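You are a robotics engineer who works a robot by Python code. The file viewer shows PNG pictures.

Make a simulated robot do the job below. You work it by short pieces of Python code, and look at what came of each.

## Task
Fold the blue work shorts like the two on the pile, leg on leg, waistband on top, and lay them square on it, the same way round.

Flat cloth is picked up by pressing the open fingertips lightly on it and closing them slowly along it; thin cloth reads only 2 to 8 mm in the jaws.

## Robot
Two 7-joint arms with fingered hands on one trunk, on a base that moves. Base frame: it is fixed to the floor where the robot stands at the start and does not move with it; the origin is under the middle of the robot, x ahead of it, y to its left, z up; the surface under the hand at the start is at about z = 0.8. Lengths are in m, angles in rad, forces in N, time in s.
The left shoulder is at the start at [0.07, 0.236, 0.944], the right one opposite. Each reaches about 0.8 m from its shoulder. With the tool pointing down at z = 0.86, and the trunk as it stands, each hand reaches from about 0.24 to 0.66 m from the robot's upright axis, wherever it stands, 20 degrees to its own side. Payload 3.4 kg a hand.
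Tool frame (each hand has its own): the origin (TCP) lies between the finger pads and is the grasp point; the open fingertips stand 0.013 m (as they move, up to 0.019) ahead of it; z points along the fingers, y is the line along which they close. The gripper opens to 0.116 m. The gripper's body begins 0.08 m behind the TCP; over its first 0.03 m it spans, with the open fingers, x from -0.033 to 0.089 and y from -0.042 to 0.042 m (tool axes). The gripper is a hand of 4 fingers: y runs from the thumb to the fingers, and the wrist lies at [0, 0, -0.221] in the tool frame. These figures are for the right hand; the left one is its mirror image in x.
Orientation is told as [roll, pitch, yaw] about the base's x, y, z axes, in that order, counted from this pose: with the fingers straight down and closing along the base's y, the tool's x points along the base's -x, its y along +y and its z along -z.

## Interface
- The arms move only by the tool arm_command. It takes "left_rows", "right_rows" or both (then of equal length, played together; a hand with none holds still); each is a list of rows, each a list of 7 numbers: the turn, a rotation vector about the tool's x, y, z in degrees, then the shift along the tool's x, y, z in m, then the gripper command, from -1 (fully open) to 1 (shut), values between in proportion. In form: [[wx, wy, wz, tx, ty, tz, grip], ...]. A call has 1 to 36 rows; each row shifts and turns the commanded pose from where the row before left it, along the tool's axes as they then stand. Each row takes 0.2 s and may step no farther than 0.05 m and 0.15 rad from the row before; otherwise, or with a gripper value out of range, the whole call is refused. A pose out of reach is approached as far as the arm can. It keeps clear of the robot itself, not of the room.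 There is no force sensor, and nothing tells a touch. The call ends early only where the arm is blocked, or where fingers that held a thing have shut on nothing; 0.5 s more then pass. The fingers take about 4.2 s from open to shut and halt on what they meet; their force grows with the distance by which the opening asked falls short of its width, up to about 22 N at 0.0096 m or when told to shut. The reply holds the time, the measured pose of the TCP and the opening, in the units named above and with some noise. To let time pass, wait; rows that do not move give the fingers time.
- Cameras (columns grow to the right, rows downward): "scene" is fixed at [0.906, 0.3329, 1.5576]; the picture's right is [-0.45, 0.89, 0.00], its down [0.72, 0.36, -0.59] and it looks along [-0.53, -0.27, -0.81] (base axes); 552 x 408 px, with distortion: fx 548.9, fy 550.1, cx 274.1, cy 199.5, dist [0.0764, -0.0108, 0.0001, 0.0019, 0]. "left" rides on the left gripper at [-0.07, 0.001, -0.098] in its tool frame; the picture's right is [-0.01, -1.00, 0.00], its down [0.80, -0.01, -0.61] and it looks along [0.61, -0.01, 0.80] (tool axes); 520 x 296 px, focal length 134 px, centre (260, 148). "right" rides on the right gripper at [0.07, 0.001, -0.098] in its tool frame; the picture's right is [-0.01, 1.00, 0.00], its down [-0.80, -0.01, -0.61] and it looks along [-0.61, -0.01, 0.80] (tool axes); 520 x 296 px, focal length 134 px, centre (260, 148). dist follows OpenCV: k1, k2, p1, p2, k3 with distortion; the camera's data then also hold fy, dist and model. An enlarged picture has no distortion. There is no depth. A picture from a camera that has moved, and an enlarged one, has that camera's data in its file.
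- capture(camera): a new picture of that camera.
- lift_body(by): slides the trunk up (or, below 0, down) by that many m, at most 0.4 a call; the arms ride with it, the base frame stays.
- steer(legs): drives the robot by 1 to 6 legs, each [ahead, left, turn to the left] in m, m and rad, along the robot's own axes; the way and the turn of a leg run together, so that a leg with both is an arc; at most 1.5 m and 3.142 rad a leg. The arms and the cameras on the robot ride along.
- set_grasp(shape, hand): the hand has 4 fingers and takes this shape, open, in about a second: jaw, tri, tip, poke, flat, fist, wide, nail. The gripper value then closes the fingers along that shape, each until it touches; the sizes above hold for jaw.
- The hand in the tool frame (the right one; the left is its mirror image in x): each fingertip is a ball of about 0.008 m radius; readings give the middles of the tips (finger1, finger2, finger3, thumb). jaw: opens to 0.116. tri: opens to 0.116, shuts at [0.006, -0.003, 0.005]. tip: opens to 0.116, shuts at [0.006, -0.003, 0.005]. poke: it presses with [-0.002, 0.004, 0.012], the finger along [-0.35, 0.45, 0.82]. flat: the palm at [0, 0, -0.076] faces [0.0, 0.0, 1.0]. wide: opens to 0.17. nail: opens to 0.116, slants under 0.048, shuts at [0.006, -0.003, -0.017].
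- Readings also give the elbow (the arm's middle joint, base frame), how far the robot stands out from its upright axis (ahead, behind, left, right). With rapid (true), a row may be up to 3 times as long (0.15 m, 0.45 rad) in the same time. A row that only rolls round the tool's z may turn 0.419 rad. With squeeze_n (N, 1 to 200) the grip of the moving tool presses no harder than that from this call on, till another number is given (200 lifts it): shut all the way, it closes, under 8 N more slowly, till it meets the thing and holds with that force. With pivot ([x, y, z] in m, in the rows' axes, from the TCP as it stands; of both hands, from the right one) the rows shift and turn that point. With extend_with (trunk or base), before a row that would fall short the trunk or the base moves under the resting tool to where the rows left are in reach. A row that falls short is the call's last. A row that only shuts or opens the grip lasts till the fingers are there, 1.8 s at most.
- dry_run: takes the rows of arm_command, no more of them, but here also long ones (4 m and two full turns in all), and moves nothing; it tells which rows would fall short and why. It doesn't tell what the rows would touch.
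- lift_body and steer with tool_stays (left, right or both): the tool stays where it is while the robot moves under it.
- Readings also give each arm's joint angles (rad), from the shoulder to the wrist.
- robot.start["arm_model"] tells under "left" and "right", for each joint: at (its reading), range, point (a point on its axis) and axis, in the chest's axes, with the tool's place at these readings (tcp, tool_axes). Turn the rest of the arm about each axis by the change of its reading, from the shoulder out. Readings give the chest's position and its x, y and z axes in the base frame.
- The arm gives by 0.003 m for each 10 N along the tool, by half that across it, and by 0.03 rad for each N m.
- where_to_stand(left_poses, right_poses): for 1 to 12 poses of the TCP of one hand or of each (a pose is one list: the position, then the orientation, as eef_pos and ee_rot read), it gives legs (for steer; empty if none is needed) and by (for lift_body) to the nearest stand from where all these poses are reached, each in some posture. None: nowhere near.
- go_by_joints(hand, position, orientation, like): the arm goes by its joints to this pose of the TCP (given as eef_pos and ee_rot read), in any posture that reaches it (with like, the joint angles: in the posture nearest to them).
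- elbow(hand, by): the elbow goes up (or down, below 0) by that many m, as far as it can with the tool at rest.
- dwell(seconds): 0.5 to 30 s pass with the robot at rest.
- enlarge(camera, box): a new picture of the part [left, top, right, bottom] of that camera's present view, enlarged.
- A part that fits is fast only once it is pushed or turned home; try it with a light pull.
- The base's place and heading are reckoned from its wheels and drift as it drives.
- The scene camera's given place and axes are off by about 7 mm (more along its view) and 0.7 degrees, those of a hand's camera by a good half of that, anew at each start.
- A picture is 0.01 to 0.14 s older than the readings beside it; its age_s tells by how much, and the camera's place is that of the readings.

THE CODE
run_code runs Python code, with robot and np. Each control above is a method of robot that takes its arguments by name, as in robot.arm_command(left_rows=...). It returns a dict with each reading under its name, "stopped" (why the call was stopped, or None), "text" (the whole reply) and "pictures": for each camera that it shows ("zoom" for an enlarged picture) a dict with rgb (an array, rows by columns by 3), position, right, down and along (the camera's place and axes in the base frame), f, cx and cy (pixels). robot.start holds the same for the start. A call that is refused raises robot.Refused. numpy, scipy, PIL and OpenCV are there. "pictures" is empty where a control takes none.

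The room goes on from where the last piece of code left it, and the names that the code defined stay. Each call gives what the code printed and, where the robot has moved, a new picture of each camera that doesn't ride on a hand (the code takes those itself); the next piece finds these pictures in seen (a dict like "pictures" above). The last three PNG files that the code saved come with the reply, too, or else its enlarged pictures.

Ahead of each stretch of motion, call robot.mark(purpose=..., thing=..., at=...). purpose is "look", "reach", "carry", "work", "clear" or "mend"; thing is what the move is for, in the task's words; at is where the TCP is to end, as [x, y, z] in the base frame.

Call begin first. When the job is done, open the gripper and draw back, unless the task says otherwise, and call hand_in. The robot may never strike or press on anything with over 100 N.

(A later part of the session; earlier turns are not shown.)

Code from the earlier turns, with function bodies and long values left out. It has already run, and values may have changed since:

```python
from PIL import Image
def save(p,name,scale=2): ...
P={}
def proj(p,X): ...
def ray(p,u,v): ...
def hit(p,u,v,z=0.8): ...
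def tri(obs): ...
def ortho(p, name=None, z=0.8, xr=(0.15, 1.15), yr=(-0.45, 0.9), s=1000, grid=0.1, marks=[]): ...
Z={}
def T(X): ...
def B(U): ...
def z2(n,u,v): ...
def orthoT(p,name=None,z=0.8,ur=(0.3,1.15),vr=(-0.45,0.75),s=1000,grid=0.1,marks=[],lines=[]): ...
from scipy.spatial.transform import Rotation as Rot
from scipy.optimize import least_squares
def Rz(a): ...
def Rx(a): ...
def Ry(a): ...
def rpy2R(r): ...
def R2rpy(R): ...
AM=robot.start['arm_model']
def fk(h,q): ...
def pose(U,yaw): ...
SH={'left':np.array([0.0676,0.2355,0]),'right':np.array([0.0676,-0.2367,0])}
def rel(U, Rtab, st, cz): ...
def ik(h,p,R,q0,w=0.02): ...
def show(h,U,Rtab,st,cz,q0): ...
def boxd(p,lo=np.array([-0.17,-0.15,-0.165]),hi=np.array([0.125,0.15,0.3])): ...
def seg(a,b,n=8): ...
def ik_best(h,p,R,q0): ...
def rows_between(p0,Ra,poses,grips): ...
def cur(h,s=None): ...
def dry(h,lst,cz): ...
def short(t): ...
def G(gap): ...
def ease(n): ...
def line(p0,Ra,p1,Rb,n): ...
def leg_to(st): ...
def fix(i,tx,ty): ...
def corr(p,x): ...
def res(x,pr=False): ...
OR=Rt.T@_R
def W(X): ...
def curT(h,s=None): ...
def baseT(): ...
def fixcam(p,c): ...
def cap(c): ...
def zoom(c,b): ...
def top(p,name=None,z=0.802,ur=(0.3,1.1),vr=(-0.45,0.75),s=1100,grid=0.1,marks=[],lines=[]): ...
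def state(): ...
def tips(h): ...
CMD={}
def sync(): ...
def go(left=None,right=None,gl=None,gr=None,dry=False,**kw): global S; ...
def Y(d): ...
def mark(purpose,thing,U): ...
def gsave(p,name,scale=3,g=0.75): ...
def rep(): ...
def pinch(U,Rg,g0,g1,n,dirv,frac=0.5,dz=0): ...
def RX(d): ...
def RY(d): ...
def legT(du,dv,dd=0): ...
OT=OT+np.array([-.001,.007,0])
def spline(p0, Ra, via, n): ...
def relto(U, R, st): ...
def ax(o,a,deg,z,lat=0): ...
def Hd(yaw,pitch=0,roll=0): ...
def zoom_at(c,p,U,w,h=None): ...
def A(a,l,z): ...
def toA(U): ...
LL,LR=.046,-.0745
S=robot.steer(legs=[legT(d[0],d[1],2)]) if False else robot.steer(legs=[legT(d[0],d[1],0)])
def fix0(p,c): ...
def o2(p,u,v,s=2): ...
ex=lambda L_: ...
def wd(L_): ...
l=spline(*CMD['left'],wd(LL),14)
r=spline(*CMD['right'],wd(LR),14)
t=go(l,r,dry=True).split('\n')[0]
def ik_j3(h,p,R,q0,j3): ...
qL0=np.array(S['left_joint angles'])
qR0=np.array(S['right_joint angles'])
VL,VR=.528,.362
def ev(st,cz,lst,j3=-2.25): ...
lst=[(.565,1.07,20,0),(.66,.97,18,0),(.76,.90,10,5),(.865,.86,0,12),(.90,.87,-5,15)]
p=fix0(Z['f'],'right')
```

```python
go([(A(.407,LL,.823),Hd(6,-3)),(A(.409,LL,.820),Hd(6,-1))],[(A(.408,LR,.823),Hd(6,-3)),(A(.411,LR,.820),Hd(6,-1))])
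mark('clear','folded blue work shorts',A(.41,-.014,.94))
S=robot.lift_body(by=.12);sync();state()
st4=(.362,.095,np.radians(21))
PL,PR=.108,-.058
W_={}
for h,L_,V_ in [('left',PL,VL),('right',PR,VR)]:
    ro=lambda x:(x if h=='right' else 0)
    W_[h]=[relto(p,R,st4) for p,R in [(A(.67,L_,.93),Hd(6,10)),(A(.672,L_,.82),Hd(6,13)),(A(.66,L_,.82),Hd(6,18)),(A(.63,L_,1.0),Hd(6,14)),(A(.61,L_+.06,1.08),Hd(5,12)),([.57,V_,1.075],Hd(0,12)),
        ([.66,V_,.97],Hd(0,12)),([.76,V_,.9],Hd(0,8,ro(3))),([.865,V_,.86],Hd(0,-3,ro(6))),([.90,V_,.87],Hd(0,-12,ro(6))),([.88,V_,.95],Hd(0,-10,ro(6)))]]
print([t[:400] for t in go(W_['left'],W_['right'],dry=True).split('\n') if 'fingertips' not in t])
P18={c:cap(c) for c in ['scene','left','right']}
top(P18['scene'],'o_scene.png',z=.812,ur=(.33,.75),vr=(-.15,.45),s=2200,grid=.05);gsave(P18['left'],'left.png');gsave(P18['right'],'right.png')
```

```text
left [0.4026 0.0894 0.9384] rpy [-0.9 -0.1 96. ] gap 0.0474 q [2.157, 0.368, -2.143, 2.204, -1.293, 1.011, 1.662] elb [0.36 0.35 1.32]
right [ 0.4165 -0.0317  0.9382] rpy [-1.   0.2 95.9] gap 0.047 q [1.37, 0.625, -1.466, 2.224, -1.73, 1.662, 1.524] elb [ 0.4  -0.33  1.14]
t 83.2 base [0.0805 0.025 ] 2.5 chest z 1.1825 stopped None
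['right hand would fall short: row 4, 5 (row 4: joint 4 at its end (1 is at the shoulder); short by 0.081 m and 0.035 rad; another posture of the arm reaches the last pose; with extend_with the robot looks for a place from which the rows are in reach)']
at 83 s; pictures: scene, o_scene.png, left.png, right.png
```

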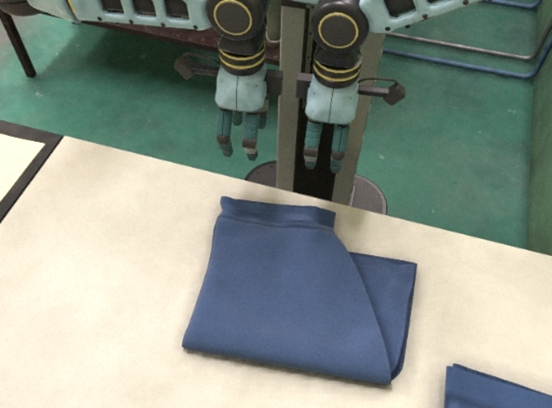

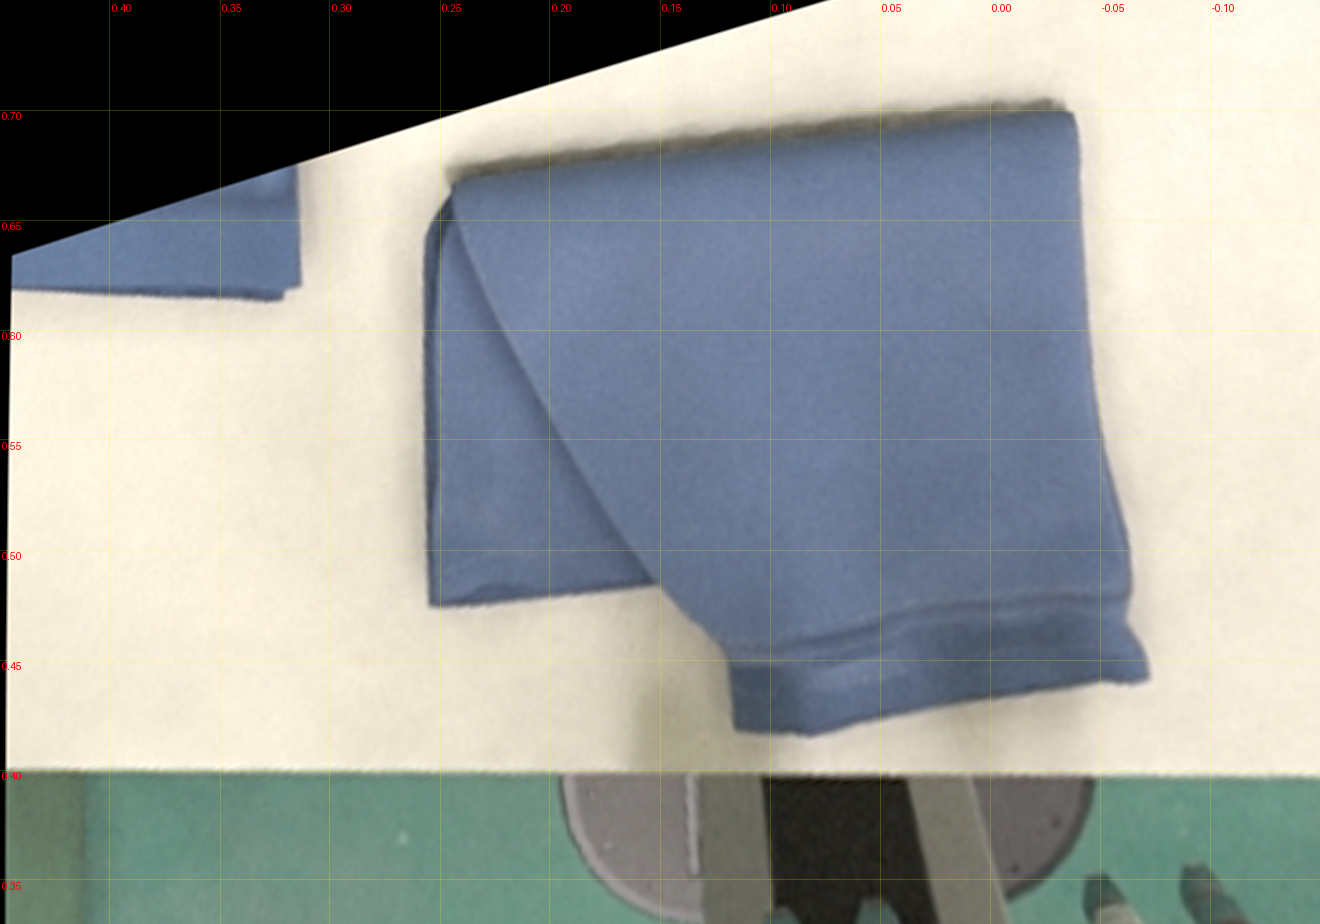

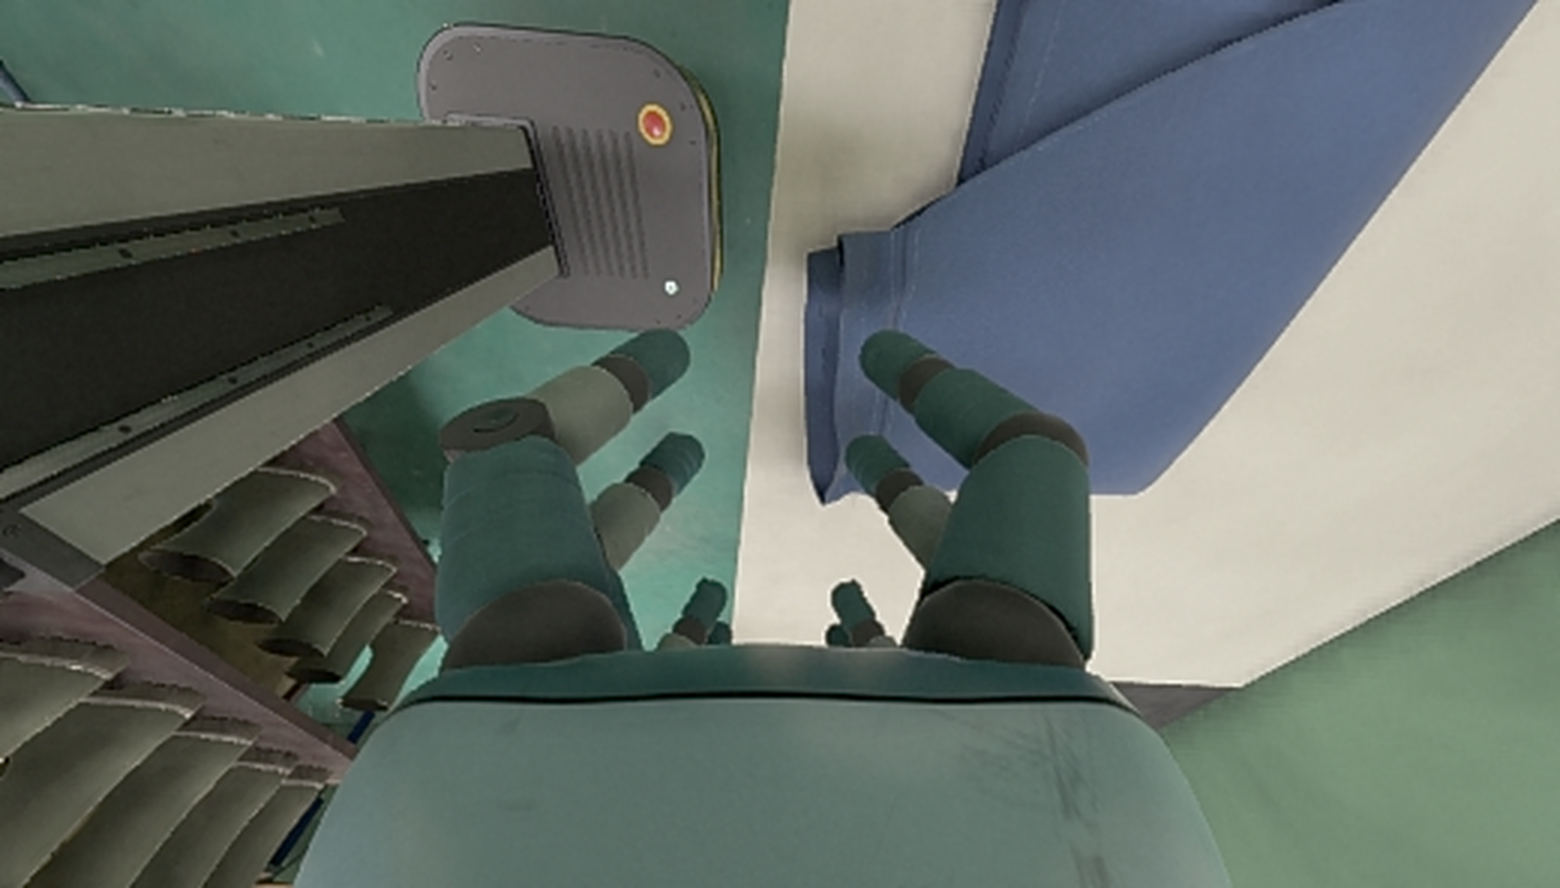

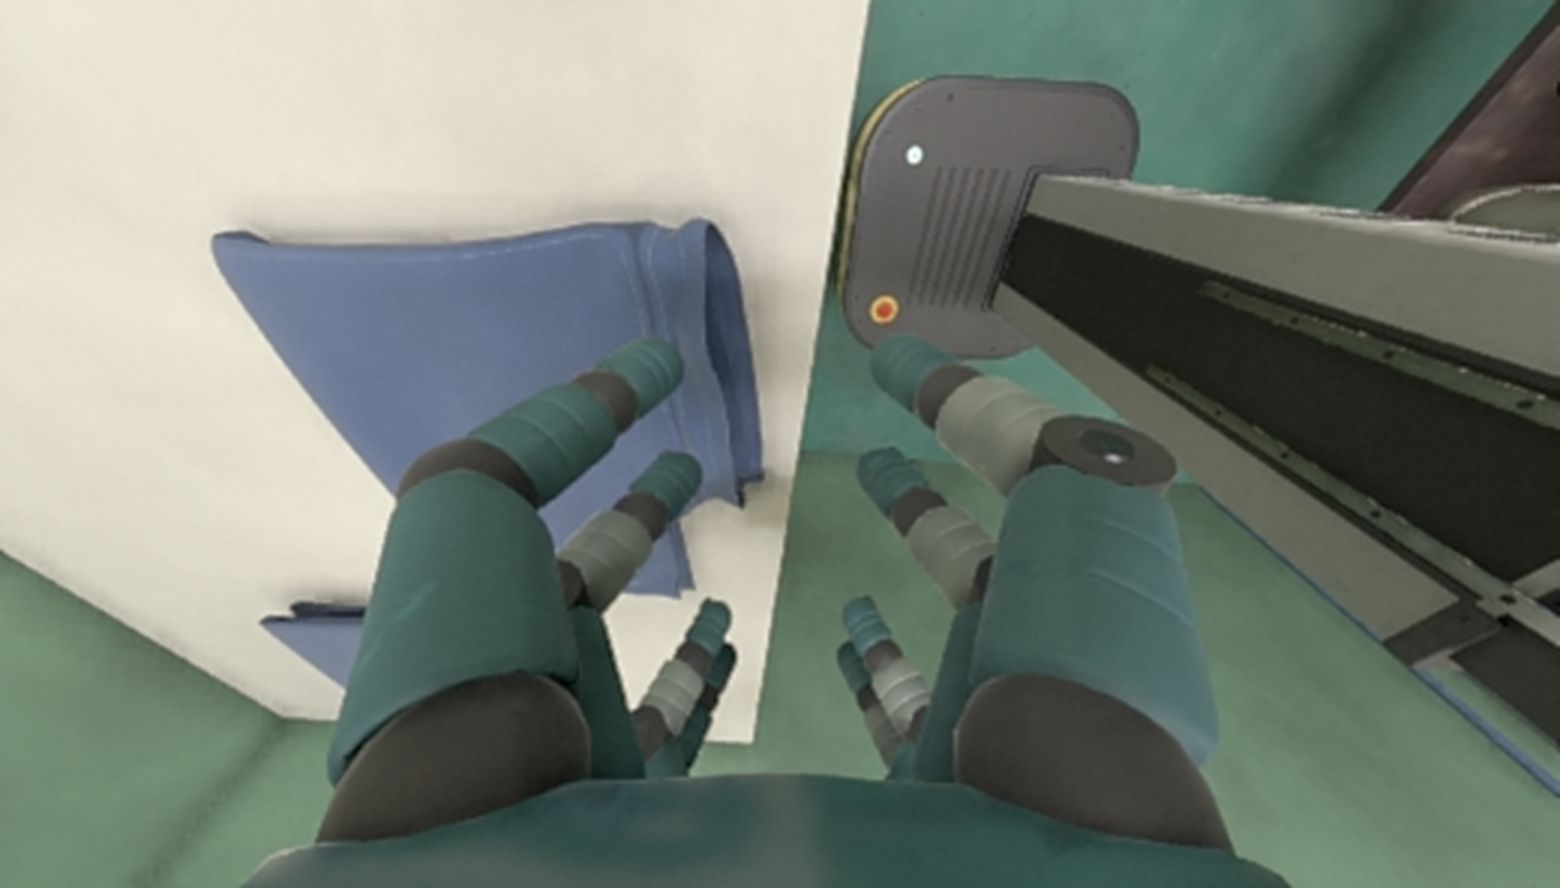

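```python
for aa in (.68,.70,.72):
  W_={}
  for h,L_,V_ in [('left',PL,VL),('right',PR,VR)]:
    ro=lambda x:(x if h=='right' else 0)
    W_[h]=[relto(p,R,st4) for p,R in [(A(.67,L_,.93),Hd(6,10)),(A(.672,L_,.82),Hd(6,13)),(A(.66,L_,.82),Hd(6,18)),(A(aa-.01,L_,.95),Hd(6,16)),(A(aa,L_,1.04),Hd(6,14)),(A(aa,L_+.02,1.1),Hd(5,12)),([.63,V_-.15,1.1],Hd(2,12)),([.57,V_,1.085],Hd(0,12)),
        ([.66,V_,.97],Hd(0,12)),([.76,V_,.9],Hd(0,8,ro(3))),([.865,V_,.86],Hd(0,-3,ro(6))),([.90,V_,.87],Hd(0,-12,ro(6))),([.88,V_,.95],Hd(0,-10,ro(6)))]]
  print(aa,[t[:300] for t in go(W_['left'],W_['right'],dry=True).split('\n') if 'fingertips' not in t])
```

```text
0.68 ['every row is in reach']
0.7 ['every row is in reach']
0.72 ['every row is in reach']
at 83 s; pictures: scene
```

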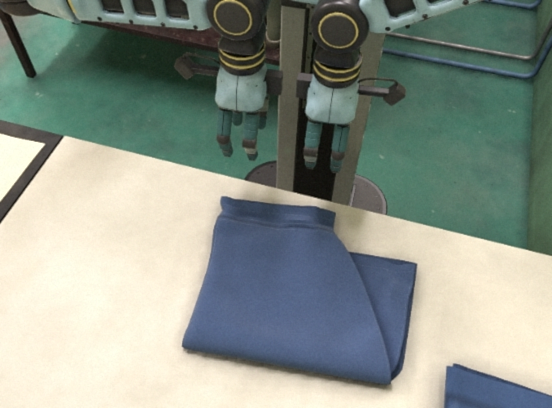

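```python
def edge_pts(p,U0,U1,n=25,w=10,z=.799):
    # strongest brightness step across the projected line U0-U1
    from scipy.ndimage import map_coordinates,gaussian_filter
    g=gaussian_filter(p['rgb'][:,:,0].astype(float),.6);out=[]
    u,v=proj(p,np.array([U0,U1],float));d=np.array([u[1]-u[0],v[1]-v[0]]);nn=np.array([-d[1],d[0]])/np.linalg.norm(d)
    for t in np.linspace(0,1,n):
        c=np.array([u[0],v[0]])+t*d;s=np.arange(-w,w,.1);q=c+s[:,None]*nn
        if q.min()<0 or q[:,0].max()>g.shape[1]-1 or q[:,1].max()>g.shape[0]-1: continue
        pr=map_coordinates(g,[q[:,1],q[:,0]],order=3);k=np.argmax(abs(np.gradient(pr)))
        out.append(hit(p,*q[k],z))
    return np.array(out)
for c,a,b in [('left',.18,-.6),('right',-.12,.55),('scene',-.35,-.12),('scene',.2,.42)]:
    e=edge_pts(P18[c],[.388,a,.799],[.388,b if c!='left' else -.35,.799],n=9,w=6);print(c,e[:,:2].round(4).tolist())
print(hit(P18['right'],693/3,588/3,.806),hit(P18['scene'],416.5,263,.806),hit(P18['right'],213/3,237/3,.815),hit(P18['scene'],182.5,347,.815),hit(P18['right'],752/3,741/3,.799))
```

```text
left [[0.3955, 0.1804], [0.3954, 0.1549], [0.3952, 0.1244], [0.3939, 0.0874], [0.3934, 0.0417], [0.3931, -0.0165], [0.3926, -0.0929], [0.3904, -0.1976], [0.4103, -0.351]]
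right [[0.3934, -0.1202], [0.3939, -0.093], [0.394, -0.0601], [0.3948, -0.0193], [0.3953, 0.0326], [0.396, 0.1007], [0.3966, 0.1941], [0.3989, 0.33], [0.403, 0.5459]]
scene [[0.3862, -0.3506], [0.3869, -0.321], [0.3869, -0.2917], [0.3864, -0.2628], [0.3869, -0.2338], [0.3873, -0.205], [0.3876, -0.1765], [0.3874, -0.1482], [0.3874, -0.1201]]
scene [[0.3892, 0.1999], [0.3892, 0.2288], [0.3898, 0.2573], [0.3896, 0.2853], [0.3896, 0.313], [0.39, 0.3403], [0.3901, 0.3671], [0.3903, 0.3935], [0.3905, 0.4196]]
[0.4768 0.2513 0.806 ] [0.4699 0.2555 0.806 ] [ 0.6955 -0.0357  0.815 ] [ 0.7006 -0.0351  0.815 ] [0.4015 0.6877 0.799 ]
at 83 s; pictures: none, as the robot has not moved
```

```python
def adjust(du,dv,th,piv=(.39,0)):
    global OR,OT
    Rr=Rz(th);pv=np.array([piv[0],piv[1],0]);sh=np.array([du,dv,0])
    OR=Rr@OR;OT=Rr@(OT-pv)+pv+sh
    for h in CMD: CMD[h]=(Rr@(CMD[h][0]-pv)+pv+sh,Rr@CMD[h][1])
adjust(-.006,.002,.007)
mark('reach','cross fold of the folded shorts',A(.672,.025,.82))
tl=relto(A(.675,PL,.925),Hd(6,10),st4);tr=relto(A(.675,PR,.925),Hd(6,10),st4)
go(line(*CMD['left'],*tl,7),line(*CMD['right'],*tr,7),G(.046),G(.046))
b=baseT()
S=robot.steer(legs=[legT(st4[0]-b[0],st4[1]-b[1],np.degrees(st4[2]-b[2]))]);sync();state();print(S['text'][:100])
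P19={c:cap(c) for c in ['scene','left','right']}
top(P19['left'],'o_left.png',z=.812,ur=(.35,.85),vr=(-.15,.35),s=2000,grid=.05,marks=tips('left'));top(P19['right'],'o_right.png',z=.812,ur=(.35,.95),vr=(-.15,.75),s=1600,grid=.05,marks=tips('right'));gsave(P19['left'],'left.png')
```

```text
left [0.6417 0.1825 0.9262] rpy [ 9.9  0.  97. ] gap 0.0458 q [1.944, 0.106, -1.993, 1.871, -1.115, 1.159, 1.285] elb [0.56 0.44 1.27]
right [0.6628 0.0178 0.9255] rpy [10.1 -0.4 96.9] gap 0.0454 q [1.244, 1.213, -1.405, 2.499, -1.576, 1.576, 1.539] elb [ 0.7  -0.28  1.15]
t 87.8 base [0.3454 0.0927] 21.9 chest z 1.1824 stopped None
time: 87.8
left_eef_pos: [0.5964, 0.2921, 0.9262]
left_ee_rot: [0.173, 0.0, 1.887]
left_finger_gap:
at 88 s; pictures: scene, o_left.png, o_right.png, left.png
```

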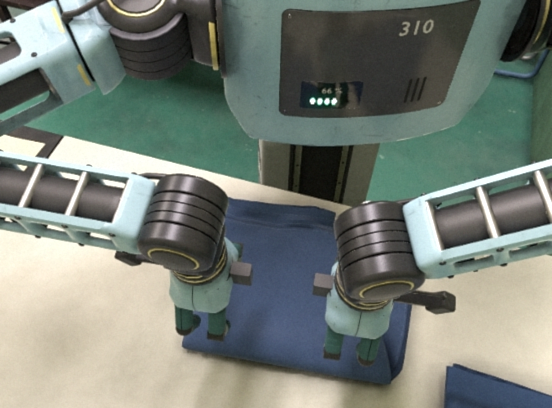

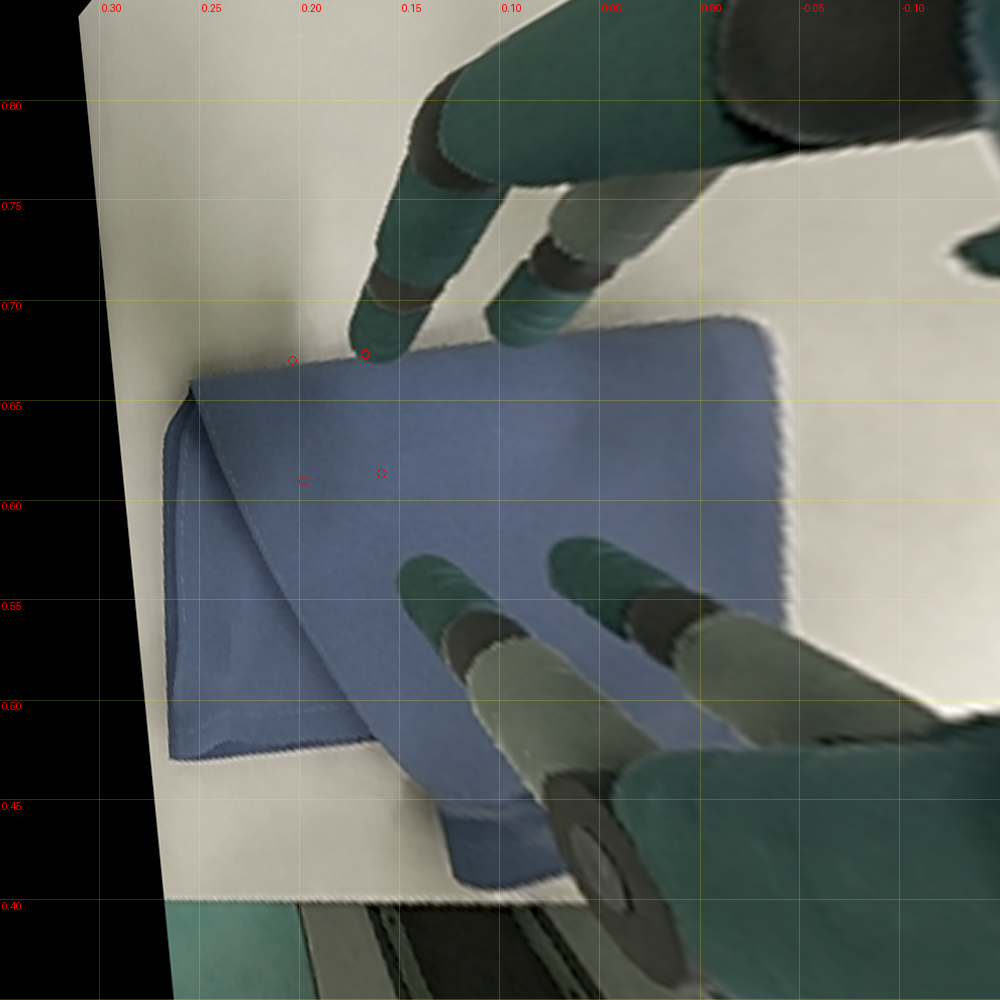

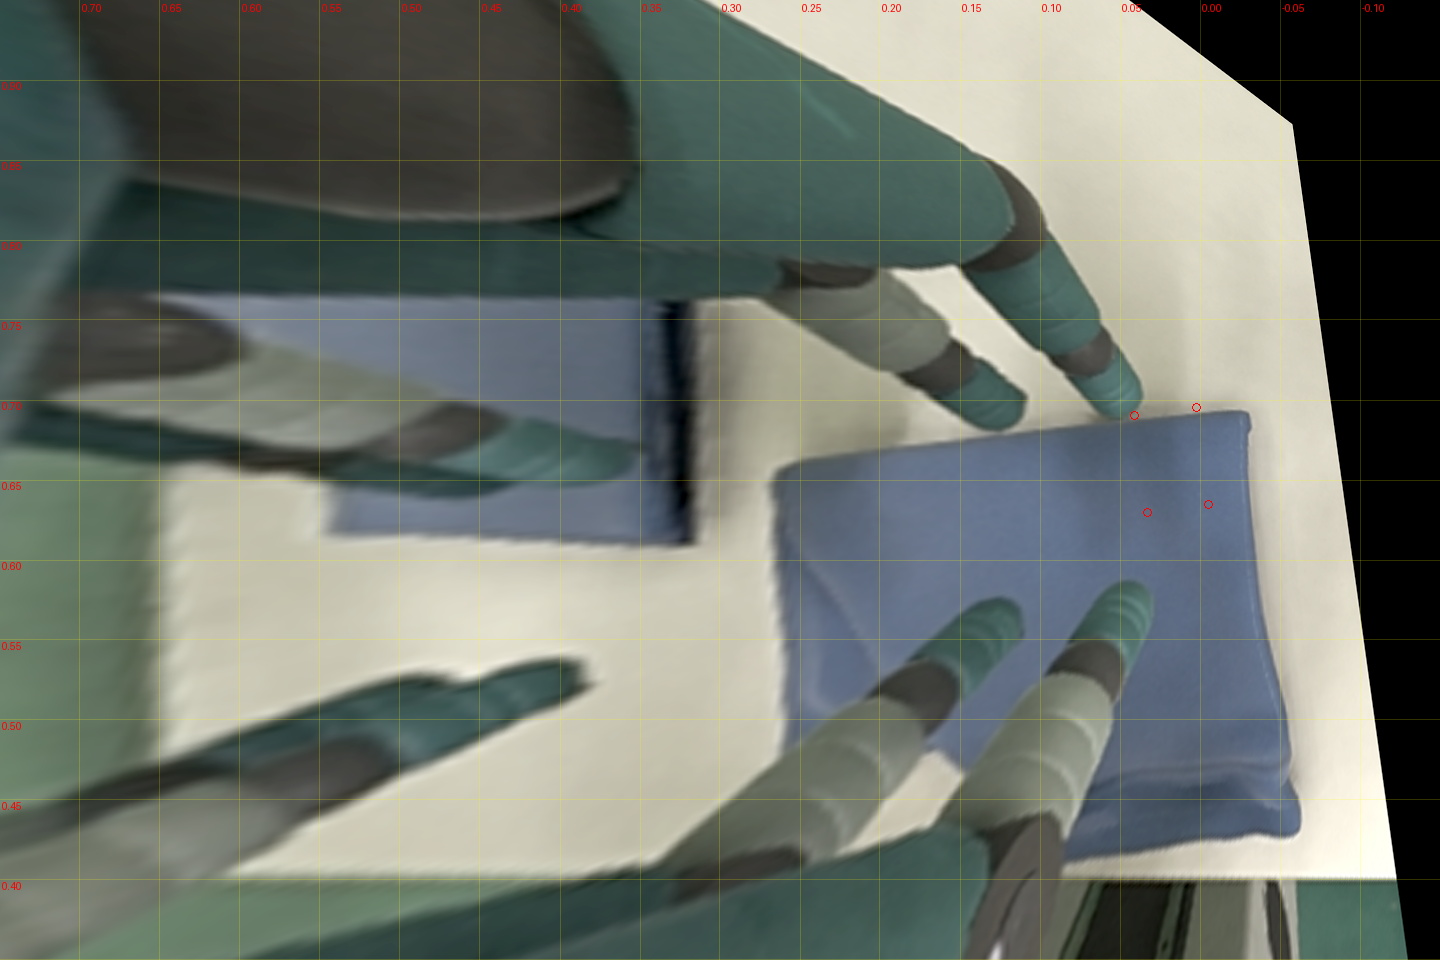

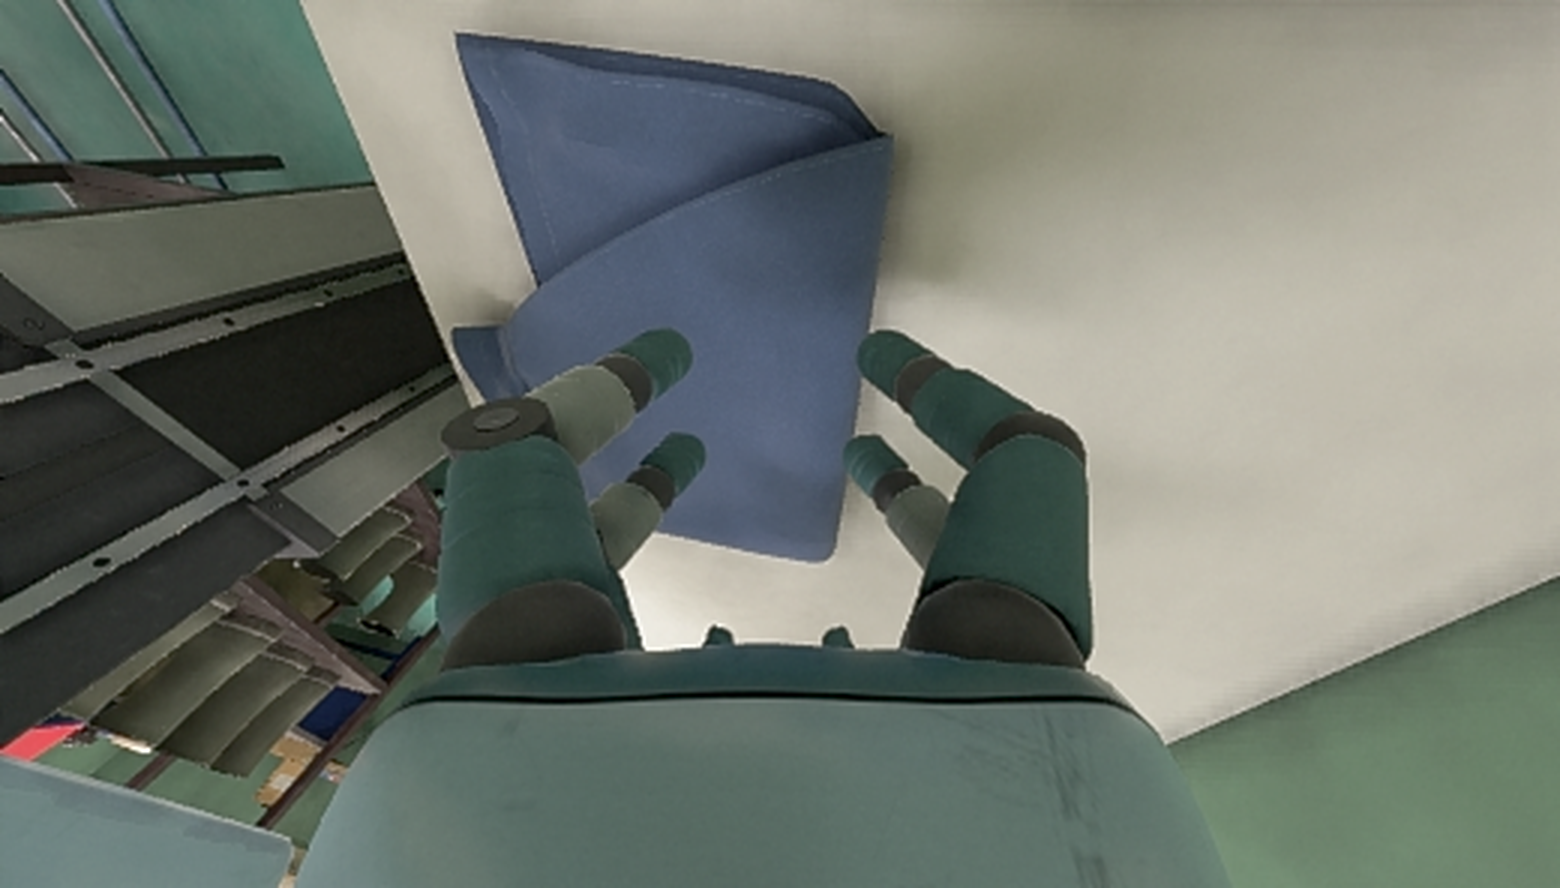

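```python
for c,a,b in [('left',.26,.08),('right',.1,-.1),('right',.36,.62)]:
    e=edge_pts(P19[c],[.388,a,.799],[.388,b,.799],n=6,w=5);print(c,e[:,:2].round(4).tolist())
zl=zoom('left',[140,0,310,100]);gsave(zl,'z1.png',2)
zr_=zoom_at('right',P19['right'],[.67,-.01,.815],90);gsave(zr_,'z2.png',2)
zs=zoom('scene',[370,245,480,400]);gsave(zs,'z3.png',2)
```

```text
left [[0.3847, 0.259], [0.3847, 0.2346], [0.3842, 0.2056], [0.384, 0.1712], [0.3836, 0.1293], [0.3831, 0.0772]]
right [[0.4012, 0.0939], [0.3824, 0.045], [0.383, -0.0016], [0.3832, -0.0399], [0.3824, -0.0718], [0.3824, -0.099]]
right [[0.4122, 0.3392], [0.3869, 0.4022], [0.3828, 0.452], [0.3838, 0.5024], [0.3841, 0.5596], [0.3846, 0.6242]]
at 88 s; pictures: z1.png, z2.png, z3.png
```

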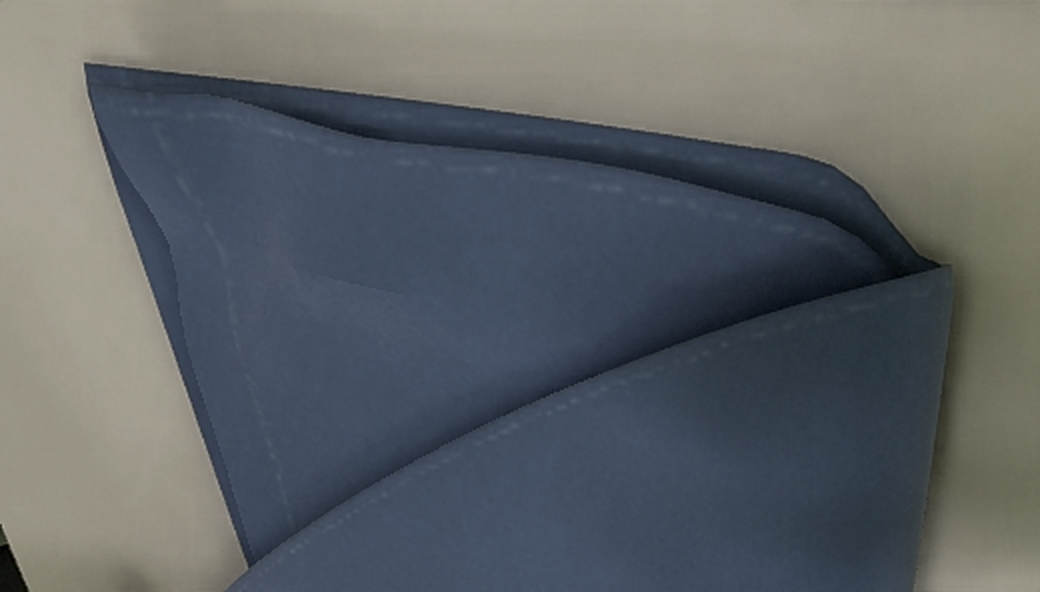

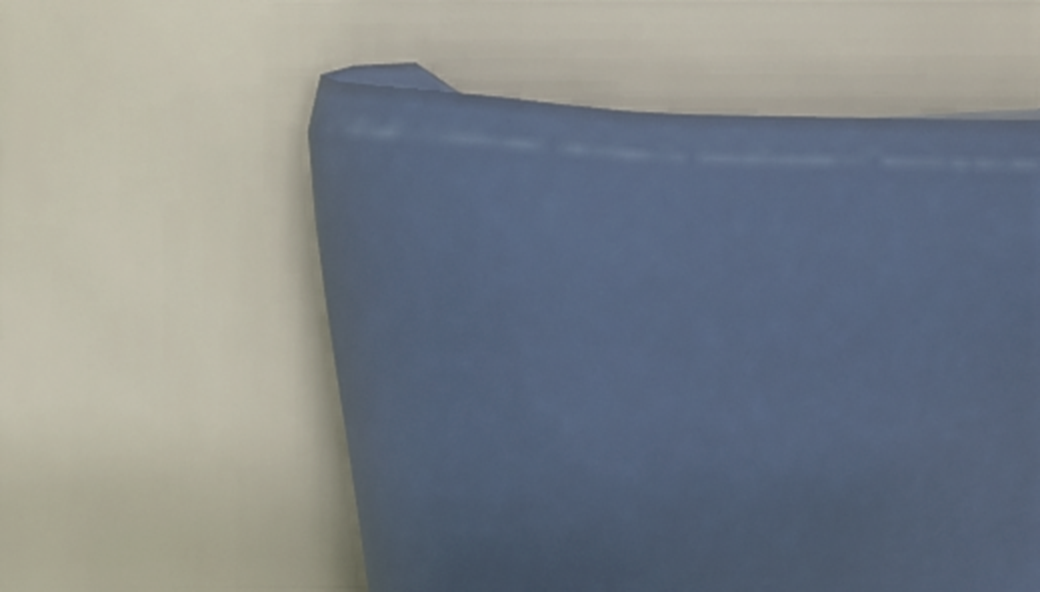

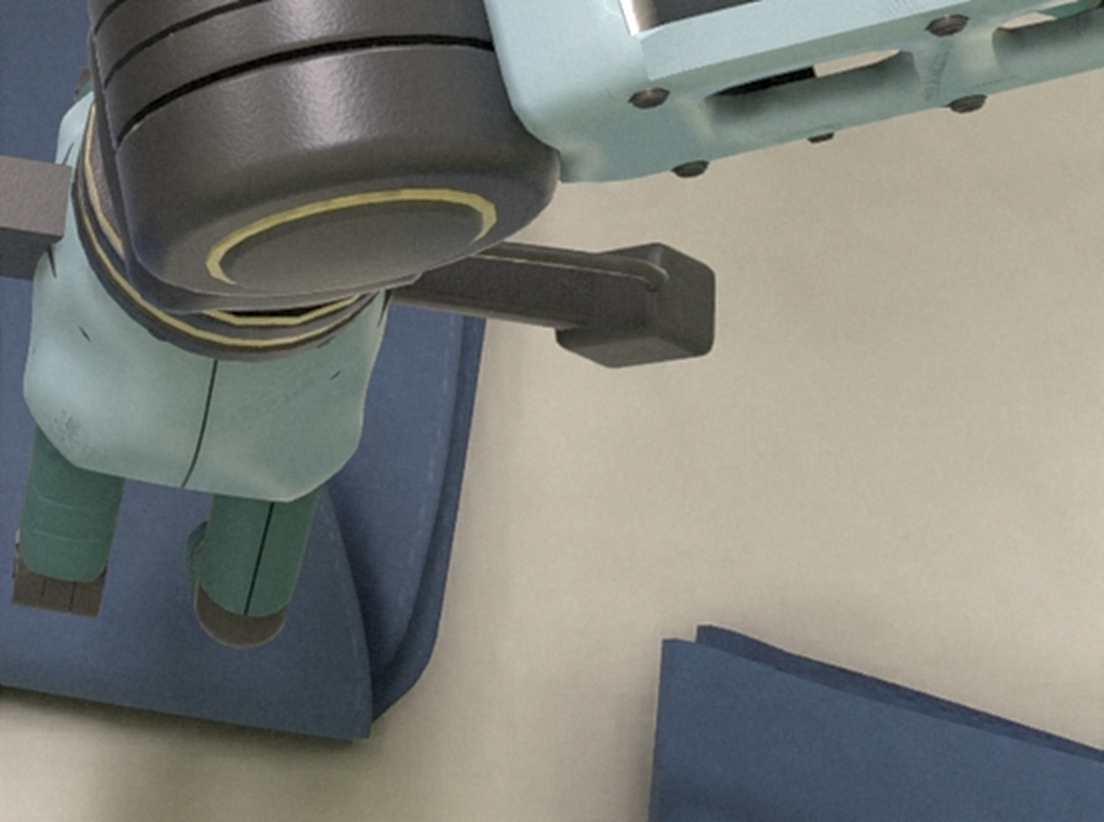

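```python
print('hem corner',hit(*o2(zl,85,63),.806),hit(P18['scene'],416.5,263,.806))
for z in (.81,.815,.82,.825): print(z,'fold L',hit(*o2(zl,951,266),z),hit(*o2(zs,370,737),z),'fold R',hit(*o2(zr_,322,75),z),hit(P18['scene'],182.5,347,z))
print('crotch low',hit(*o2(zr_,415,63),.804),'edge',hit(*o2(zr_,800,118),.822))
u,v=proj(P19['right'],np.array([.609,.317,.812]));print('pile low',hit(P19['right'],u,v,.8028))
```

```text
hem corner [0.466  0.2656 0.806 ] [0.4699 0.2555 0.806 ]
0.81 fold L [0.6603 0.2551 0.81  ] [0.6655 0.2461 0.81  ] fold R [ 0.6918 -0.03    0.81  ] [ 0.6989 -0.0364  0.81  ]
0.815 fold L [0.6601 0.2551 0.815 ] [0.6674 0.2455 0.815 ] fold R [ 0.6916 -0.0304  0.815 ] [ 0.7006 -0.0351  0.815 ]
0.82 fold L [0.6599 0.2551 0.82  ] [0.6692 0.2449 0.82  ] fold R [ 0.6914 -0.0308  0.82  ] [ 0.7022 -0.0338  0.82  ]
0.825 fold L [0.6596 0.2551 0.825 ] [0.6711 0.2443 0.825 ] fold R [ 0.6913 -0.0312  0.825 ] [ 0.7039 -0.0324  0.825 ]
crotch low [ 0.6818 -0.0315  0.804 ] edge [ 0.6413 -0.0315  0.822 ]
pile low [0.6055 0.3336 0.8028]
at 88 s; pictures: none, as the robot has not moved
```

```python
adjust(.005,-.008,0);sync()
PL,PR=.110,-.060
VR=.315+(PR+.111);VL=VR+PL-PR;print(VL,VR)
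GL=A(.674,PL,.822);GN=A(.675,PR,.822);Rp=Hd(6,12)
W_={}
for h,L_,V_ in [('left',PL,VL),('right',PR,VR)]:
    ro=lambda x:(x if h=='right' else 0)
    W_[h]=[(np.array(p,float),R) for p,R in [(A(.674,L_,.815),Rp),(A(.66,L_,.82),Hd(6,18)),(A(.69,L_,.95),Hd(6,16)),(A(.70,L_,1.04),Hd(6,14)),(A(.70,L_+.02,1.1),Hd(5,12)),([.63,V_-.15,1.1],Hd(2,12)),([.57,V_,1.085],Hd(0,12)),
        ([.66,V_,.97],Hd(0,12)),([.76,V_,.9],Hd(0,8,ro(3))),([.865,V_,.86],Hd(0,-5,ro(5))),([.90,V_,.87],Hd(0,-14,ro(5))),([.88,V_,.95],Hd(0,-10,ro(5)))]]
print([t[:300] for t in go(W_['left'],W_['right'],dry=True).split('\n') if 'fingertips' not in t])
l=spline(*CMD['left'],[(GL+[0,0,.03],Rp),(GL,Rp)],8);r=spline(*CMD['right'],[(GN+[0,0,.03],Rp),(GN,Rp)],8)
go(l,r);rep()
for h in ['left','right']:
    gsave(zoom(h,[170,45,350,167]),'z_%s.png'%h,2,g=.6)
```

```text
0.536 0.366
['every row is in reach']
left cmd [0.6588 0.1798 0.822 ] dev mm [-0.2 -0.2  0.3] rot [ 0.03 -0.31 -0.  ] gap 0.0458 tips [[-19.6, 30.3, 4.1], [19.6, 31.0, 4.8], [19.0, -30.3, 5.1], [-17.7, -31.7, 4.2]]
right cmd [0.6776 0.0109 0.822 ] dev mm [-0.5 -0.2  0.2] rot [ 0.24 -0.06  0.34] gap 0.0454 tips [[19.7, 30.8, 3.8], [-18.9, 30.8, 5.4], [-19.4, -31.7, 5.0], [19.4, -31.5, 5.0]]
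at 90 s; pictures: scene, z_left.png, z_right.png
```

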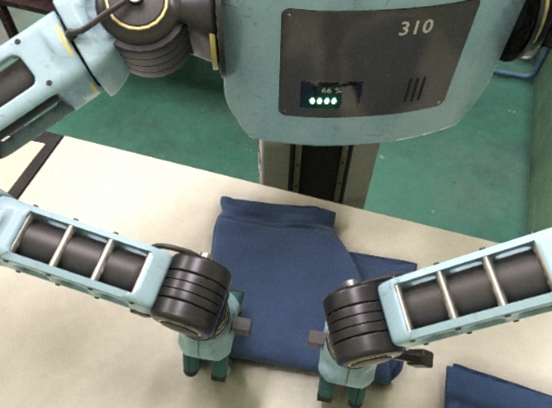

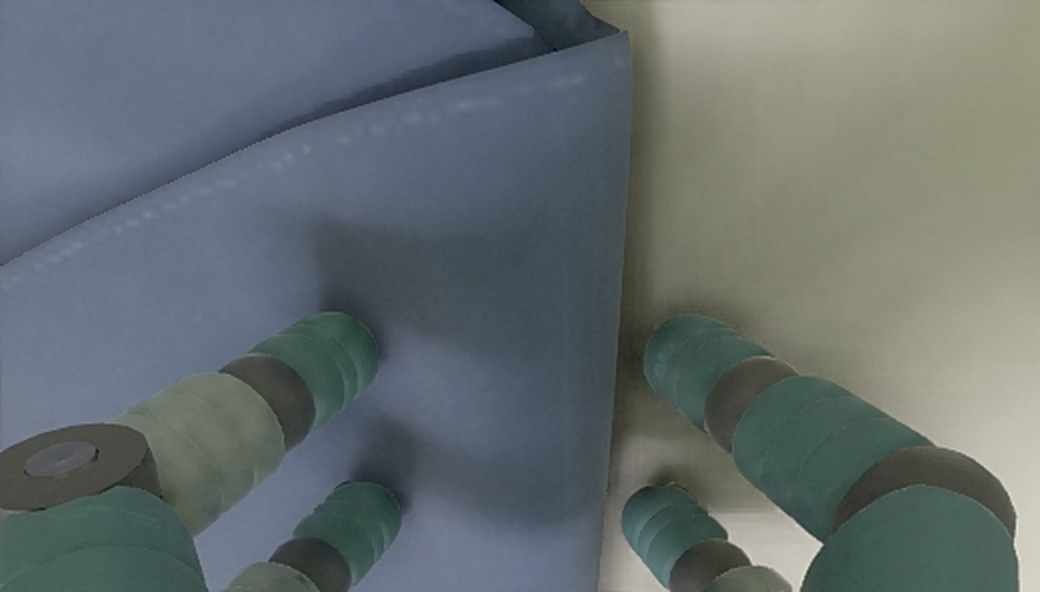

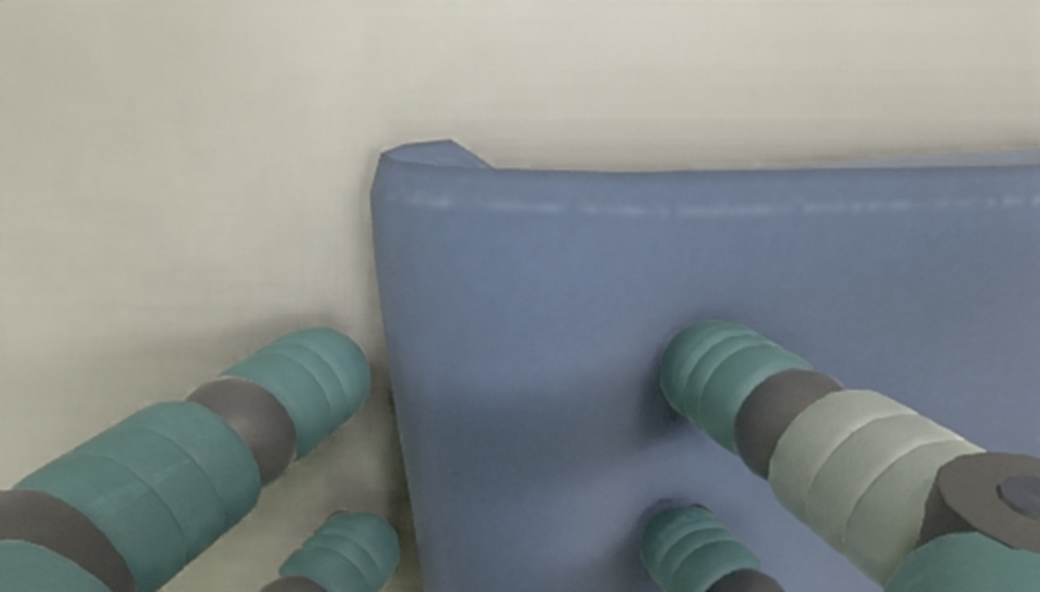

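```python
GL=A(.673,PL,.8168);GN=A(.674,PR,.8168)
go([(GL+[0,0,.002],Rp),(GL,Rp)],[(GN+[0,0,.002],Rp),(GN,Rp)]);rep()
dA=-A(1,0,0)
l,gl=pinch(GL,Rp,.046,.022,6,dA);r,gr=pinch(GN,Rp,.046,.022,6,dA)
l=[(p+[0,0,.0003*(i+1)],Hd(6,12+.3*(i+1))) for i,(p,R) in enumerate(l)];r=[(p+[0,0,.0003*(i+1)],Hd(6,12+.3*(i+1))) for i,(p,R) in enumerate(r)]
go(l,r,gl,gr);rep()
for h in ['left','right']:
    gsave(zoom(h,[170,45,350,187]),'z_%s.png'%h,2,g=.6)
```

```text
left cmd [0.6578 0.1797 0.8168] dev mm [0.7 0.2 3.8] rot [ 0.2  -0.81 -0.01] gap 0.0456 tips [[-19.6, 30.3, 4.1], [19.6, 31.0, 4.8], [19.0, -30.3, 5.1], [-17.5, -30.8, 5.2]]
right cmd [0.6766 0.0108 0.8168] dev mm [0.3 1.  3. ] rot [-0.08 -0.32 -0.  ] gap 0.0452 tips [[19.7, 30.8, 3.8], [-18.9, 30.8, 5.4], [-18.6, -30.4, 4.8], [19.5, -29.3, 5.3]]
left cmd [0.6459 0.1785 0.8186] dev mm [0.  0.1 0.7] rot [-0.2  -0.24  0.11] gap 0.0192 tips [[-18.4, 13.8, 1.9], [18.9, 14.7, 3.6], [18.9, -13.9, 2.7], [-17.7, -14.4, 2.6]]
right cmd [0.6646 0.0095 0.8186] dev mm [-0.2  0.3  0.7] rot [-0.15 -0.24 -0.12] gap 0.0224 tips [[18.4, 19.9, 5.4], [-18.9, 20.3, 5.2], [-19.1, -20.4, 4.9], [18.1, -19.1, 3.1]]
at 93 s; pictures: scene, z_left.png, z_right.png
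```

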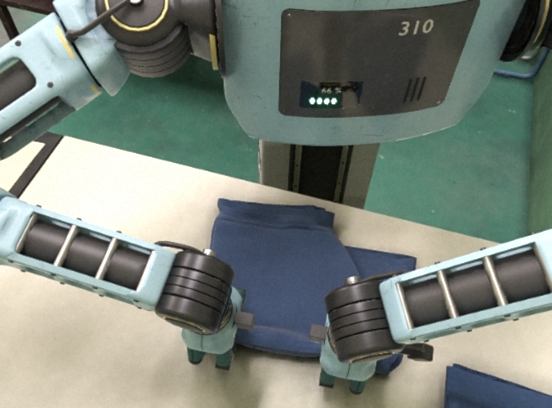

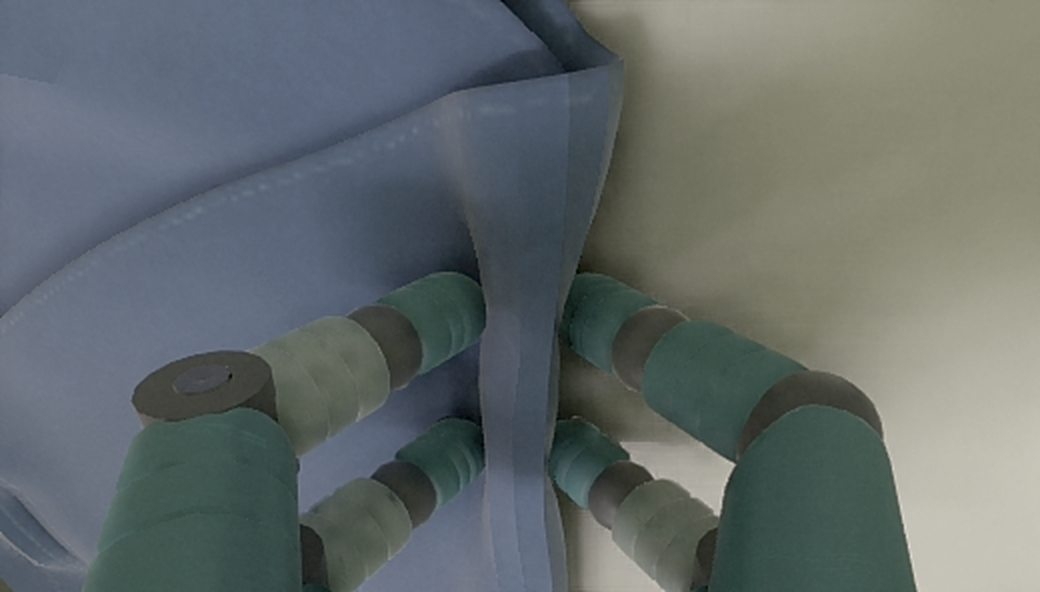

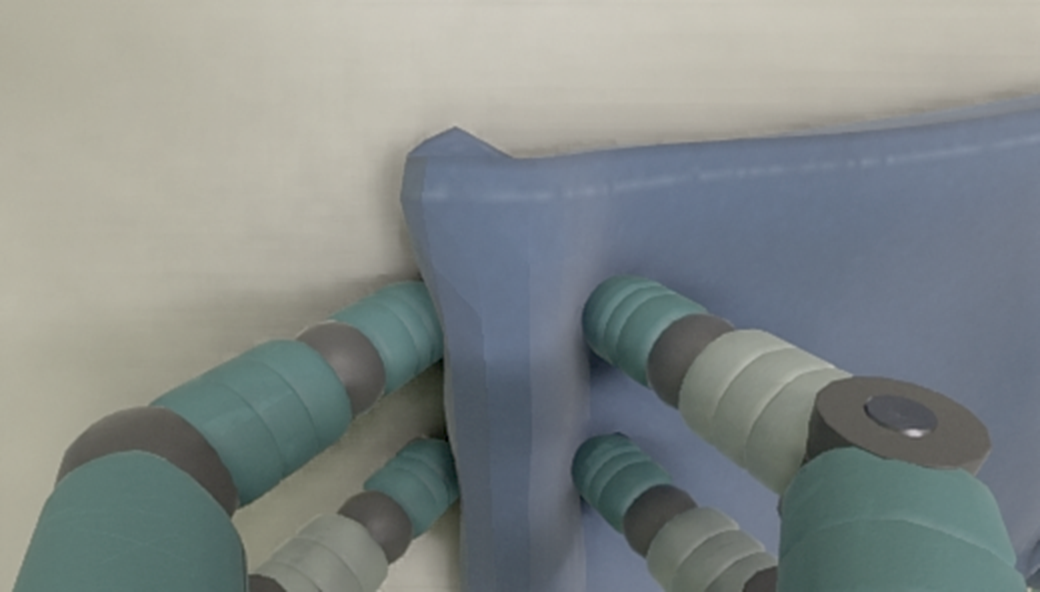

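```python
pl,Rl=CMD['left'];pr,Rr_=CMD['right']
l=[(pl+dA*.001*i+[0,0,-.0004*i],Rl) for i in (1,2,3)];r=[(pr+dA*.0013*i+[0,0,-.0004*i],Rr_) for i in (1,2,3)]
go(l+[l[-1]],r+[r[-1]],[G(.014),G(.008),1,1],[G(.016),G(.010),1,1]);rep()
print(toA(CMD['left'][0]),toA(CMD['right'][0]))
for h in ['left','right']:
    gsave(zoom(h,[170,45,350,187]),'z_%s.png'%h,2,g=.6)
mark('carry','folded blue work shorts onto the pile',[.865,.45,.86])
aL,aR=toA(CMD['left'][0])[0],toA(CMD['right'][0])[0]
go(line(*CMD['left'],A(.668,PL,.88),Hd(6,16),6),line(*CMD['right'],A(.668,PR,.88),Hd(6,16),6));state()
P20={c:cap(c) for c in ['scene','left','right']}
M=Image.new('RGB',(1040,1184))
for i,h in enumerate(['left','right']):
    gsave(zoom(h,[130,0,390,200]),'t.png',2,g=.6);M.paste(Image.open('t.png'),(0,592*i))
M.save('m.png')
```

```text
left cmd [0.6429 0.1782 0.8174] dev mm [ 0.2 -0.2  3.5] rot [-0.26 -0.25  0.11] gap 0.0152 tips [[-18.4, 9.7, 2.6], [18.2, 12.5, 2.5], [18.9, -10.4, 1.8], [-18.1, -9.6, 2.4]]
right cmd [0.6608 0.0091 0.8174] dev mm [0.1 0.7 1.3] rot [-0.14 -0.29 -0.12] gap 0.0174 tips [[18.8, 8.7, 1.8], [-19.0, 9.4, 2.3], [-18.6, -10.9, 2.3], [17.9, -12.4, 1.9]]
[0.658  0.11   0.8174] [ 0.6581 -0.06    0.8174]
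left [0.652  0.1794 0.8798] rpy [15.7 -0.2 96.2] gap 0.0148 q [1.796, 0.065, -2.051, 1.723, -1.114, 1.182, 1.166] elb [0.58 0.42 1.23]
right [0.6697 0.0105 0.8799] rpy [15.8 -0.  95.9] gap 0.016 q [1.115, 1.169, -1.445, 2.367, -1.632, 1.52, 1.463] elb [ 0.7  -0.29  1.13]
t 96.1 base [0.3504 0.0848] 21.9 chest z 1.1824 stopped None
at 97 s; pictures: scene, z_right.png, t.png, m.png
```

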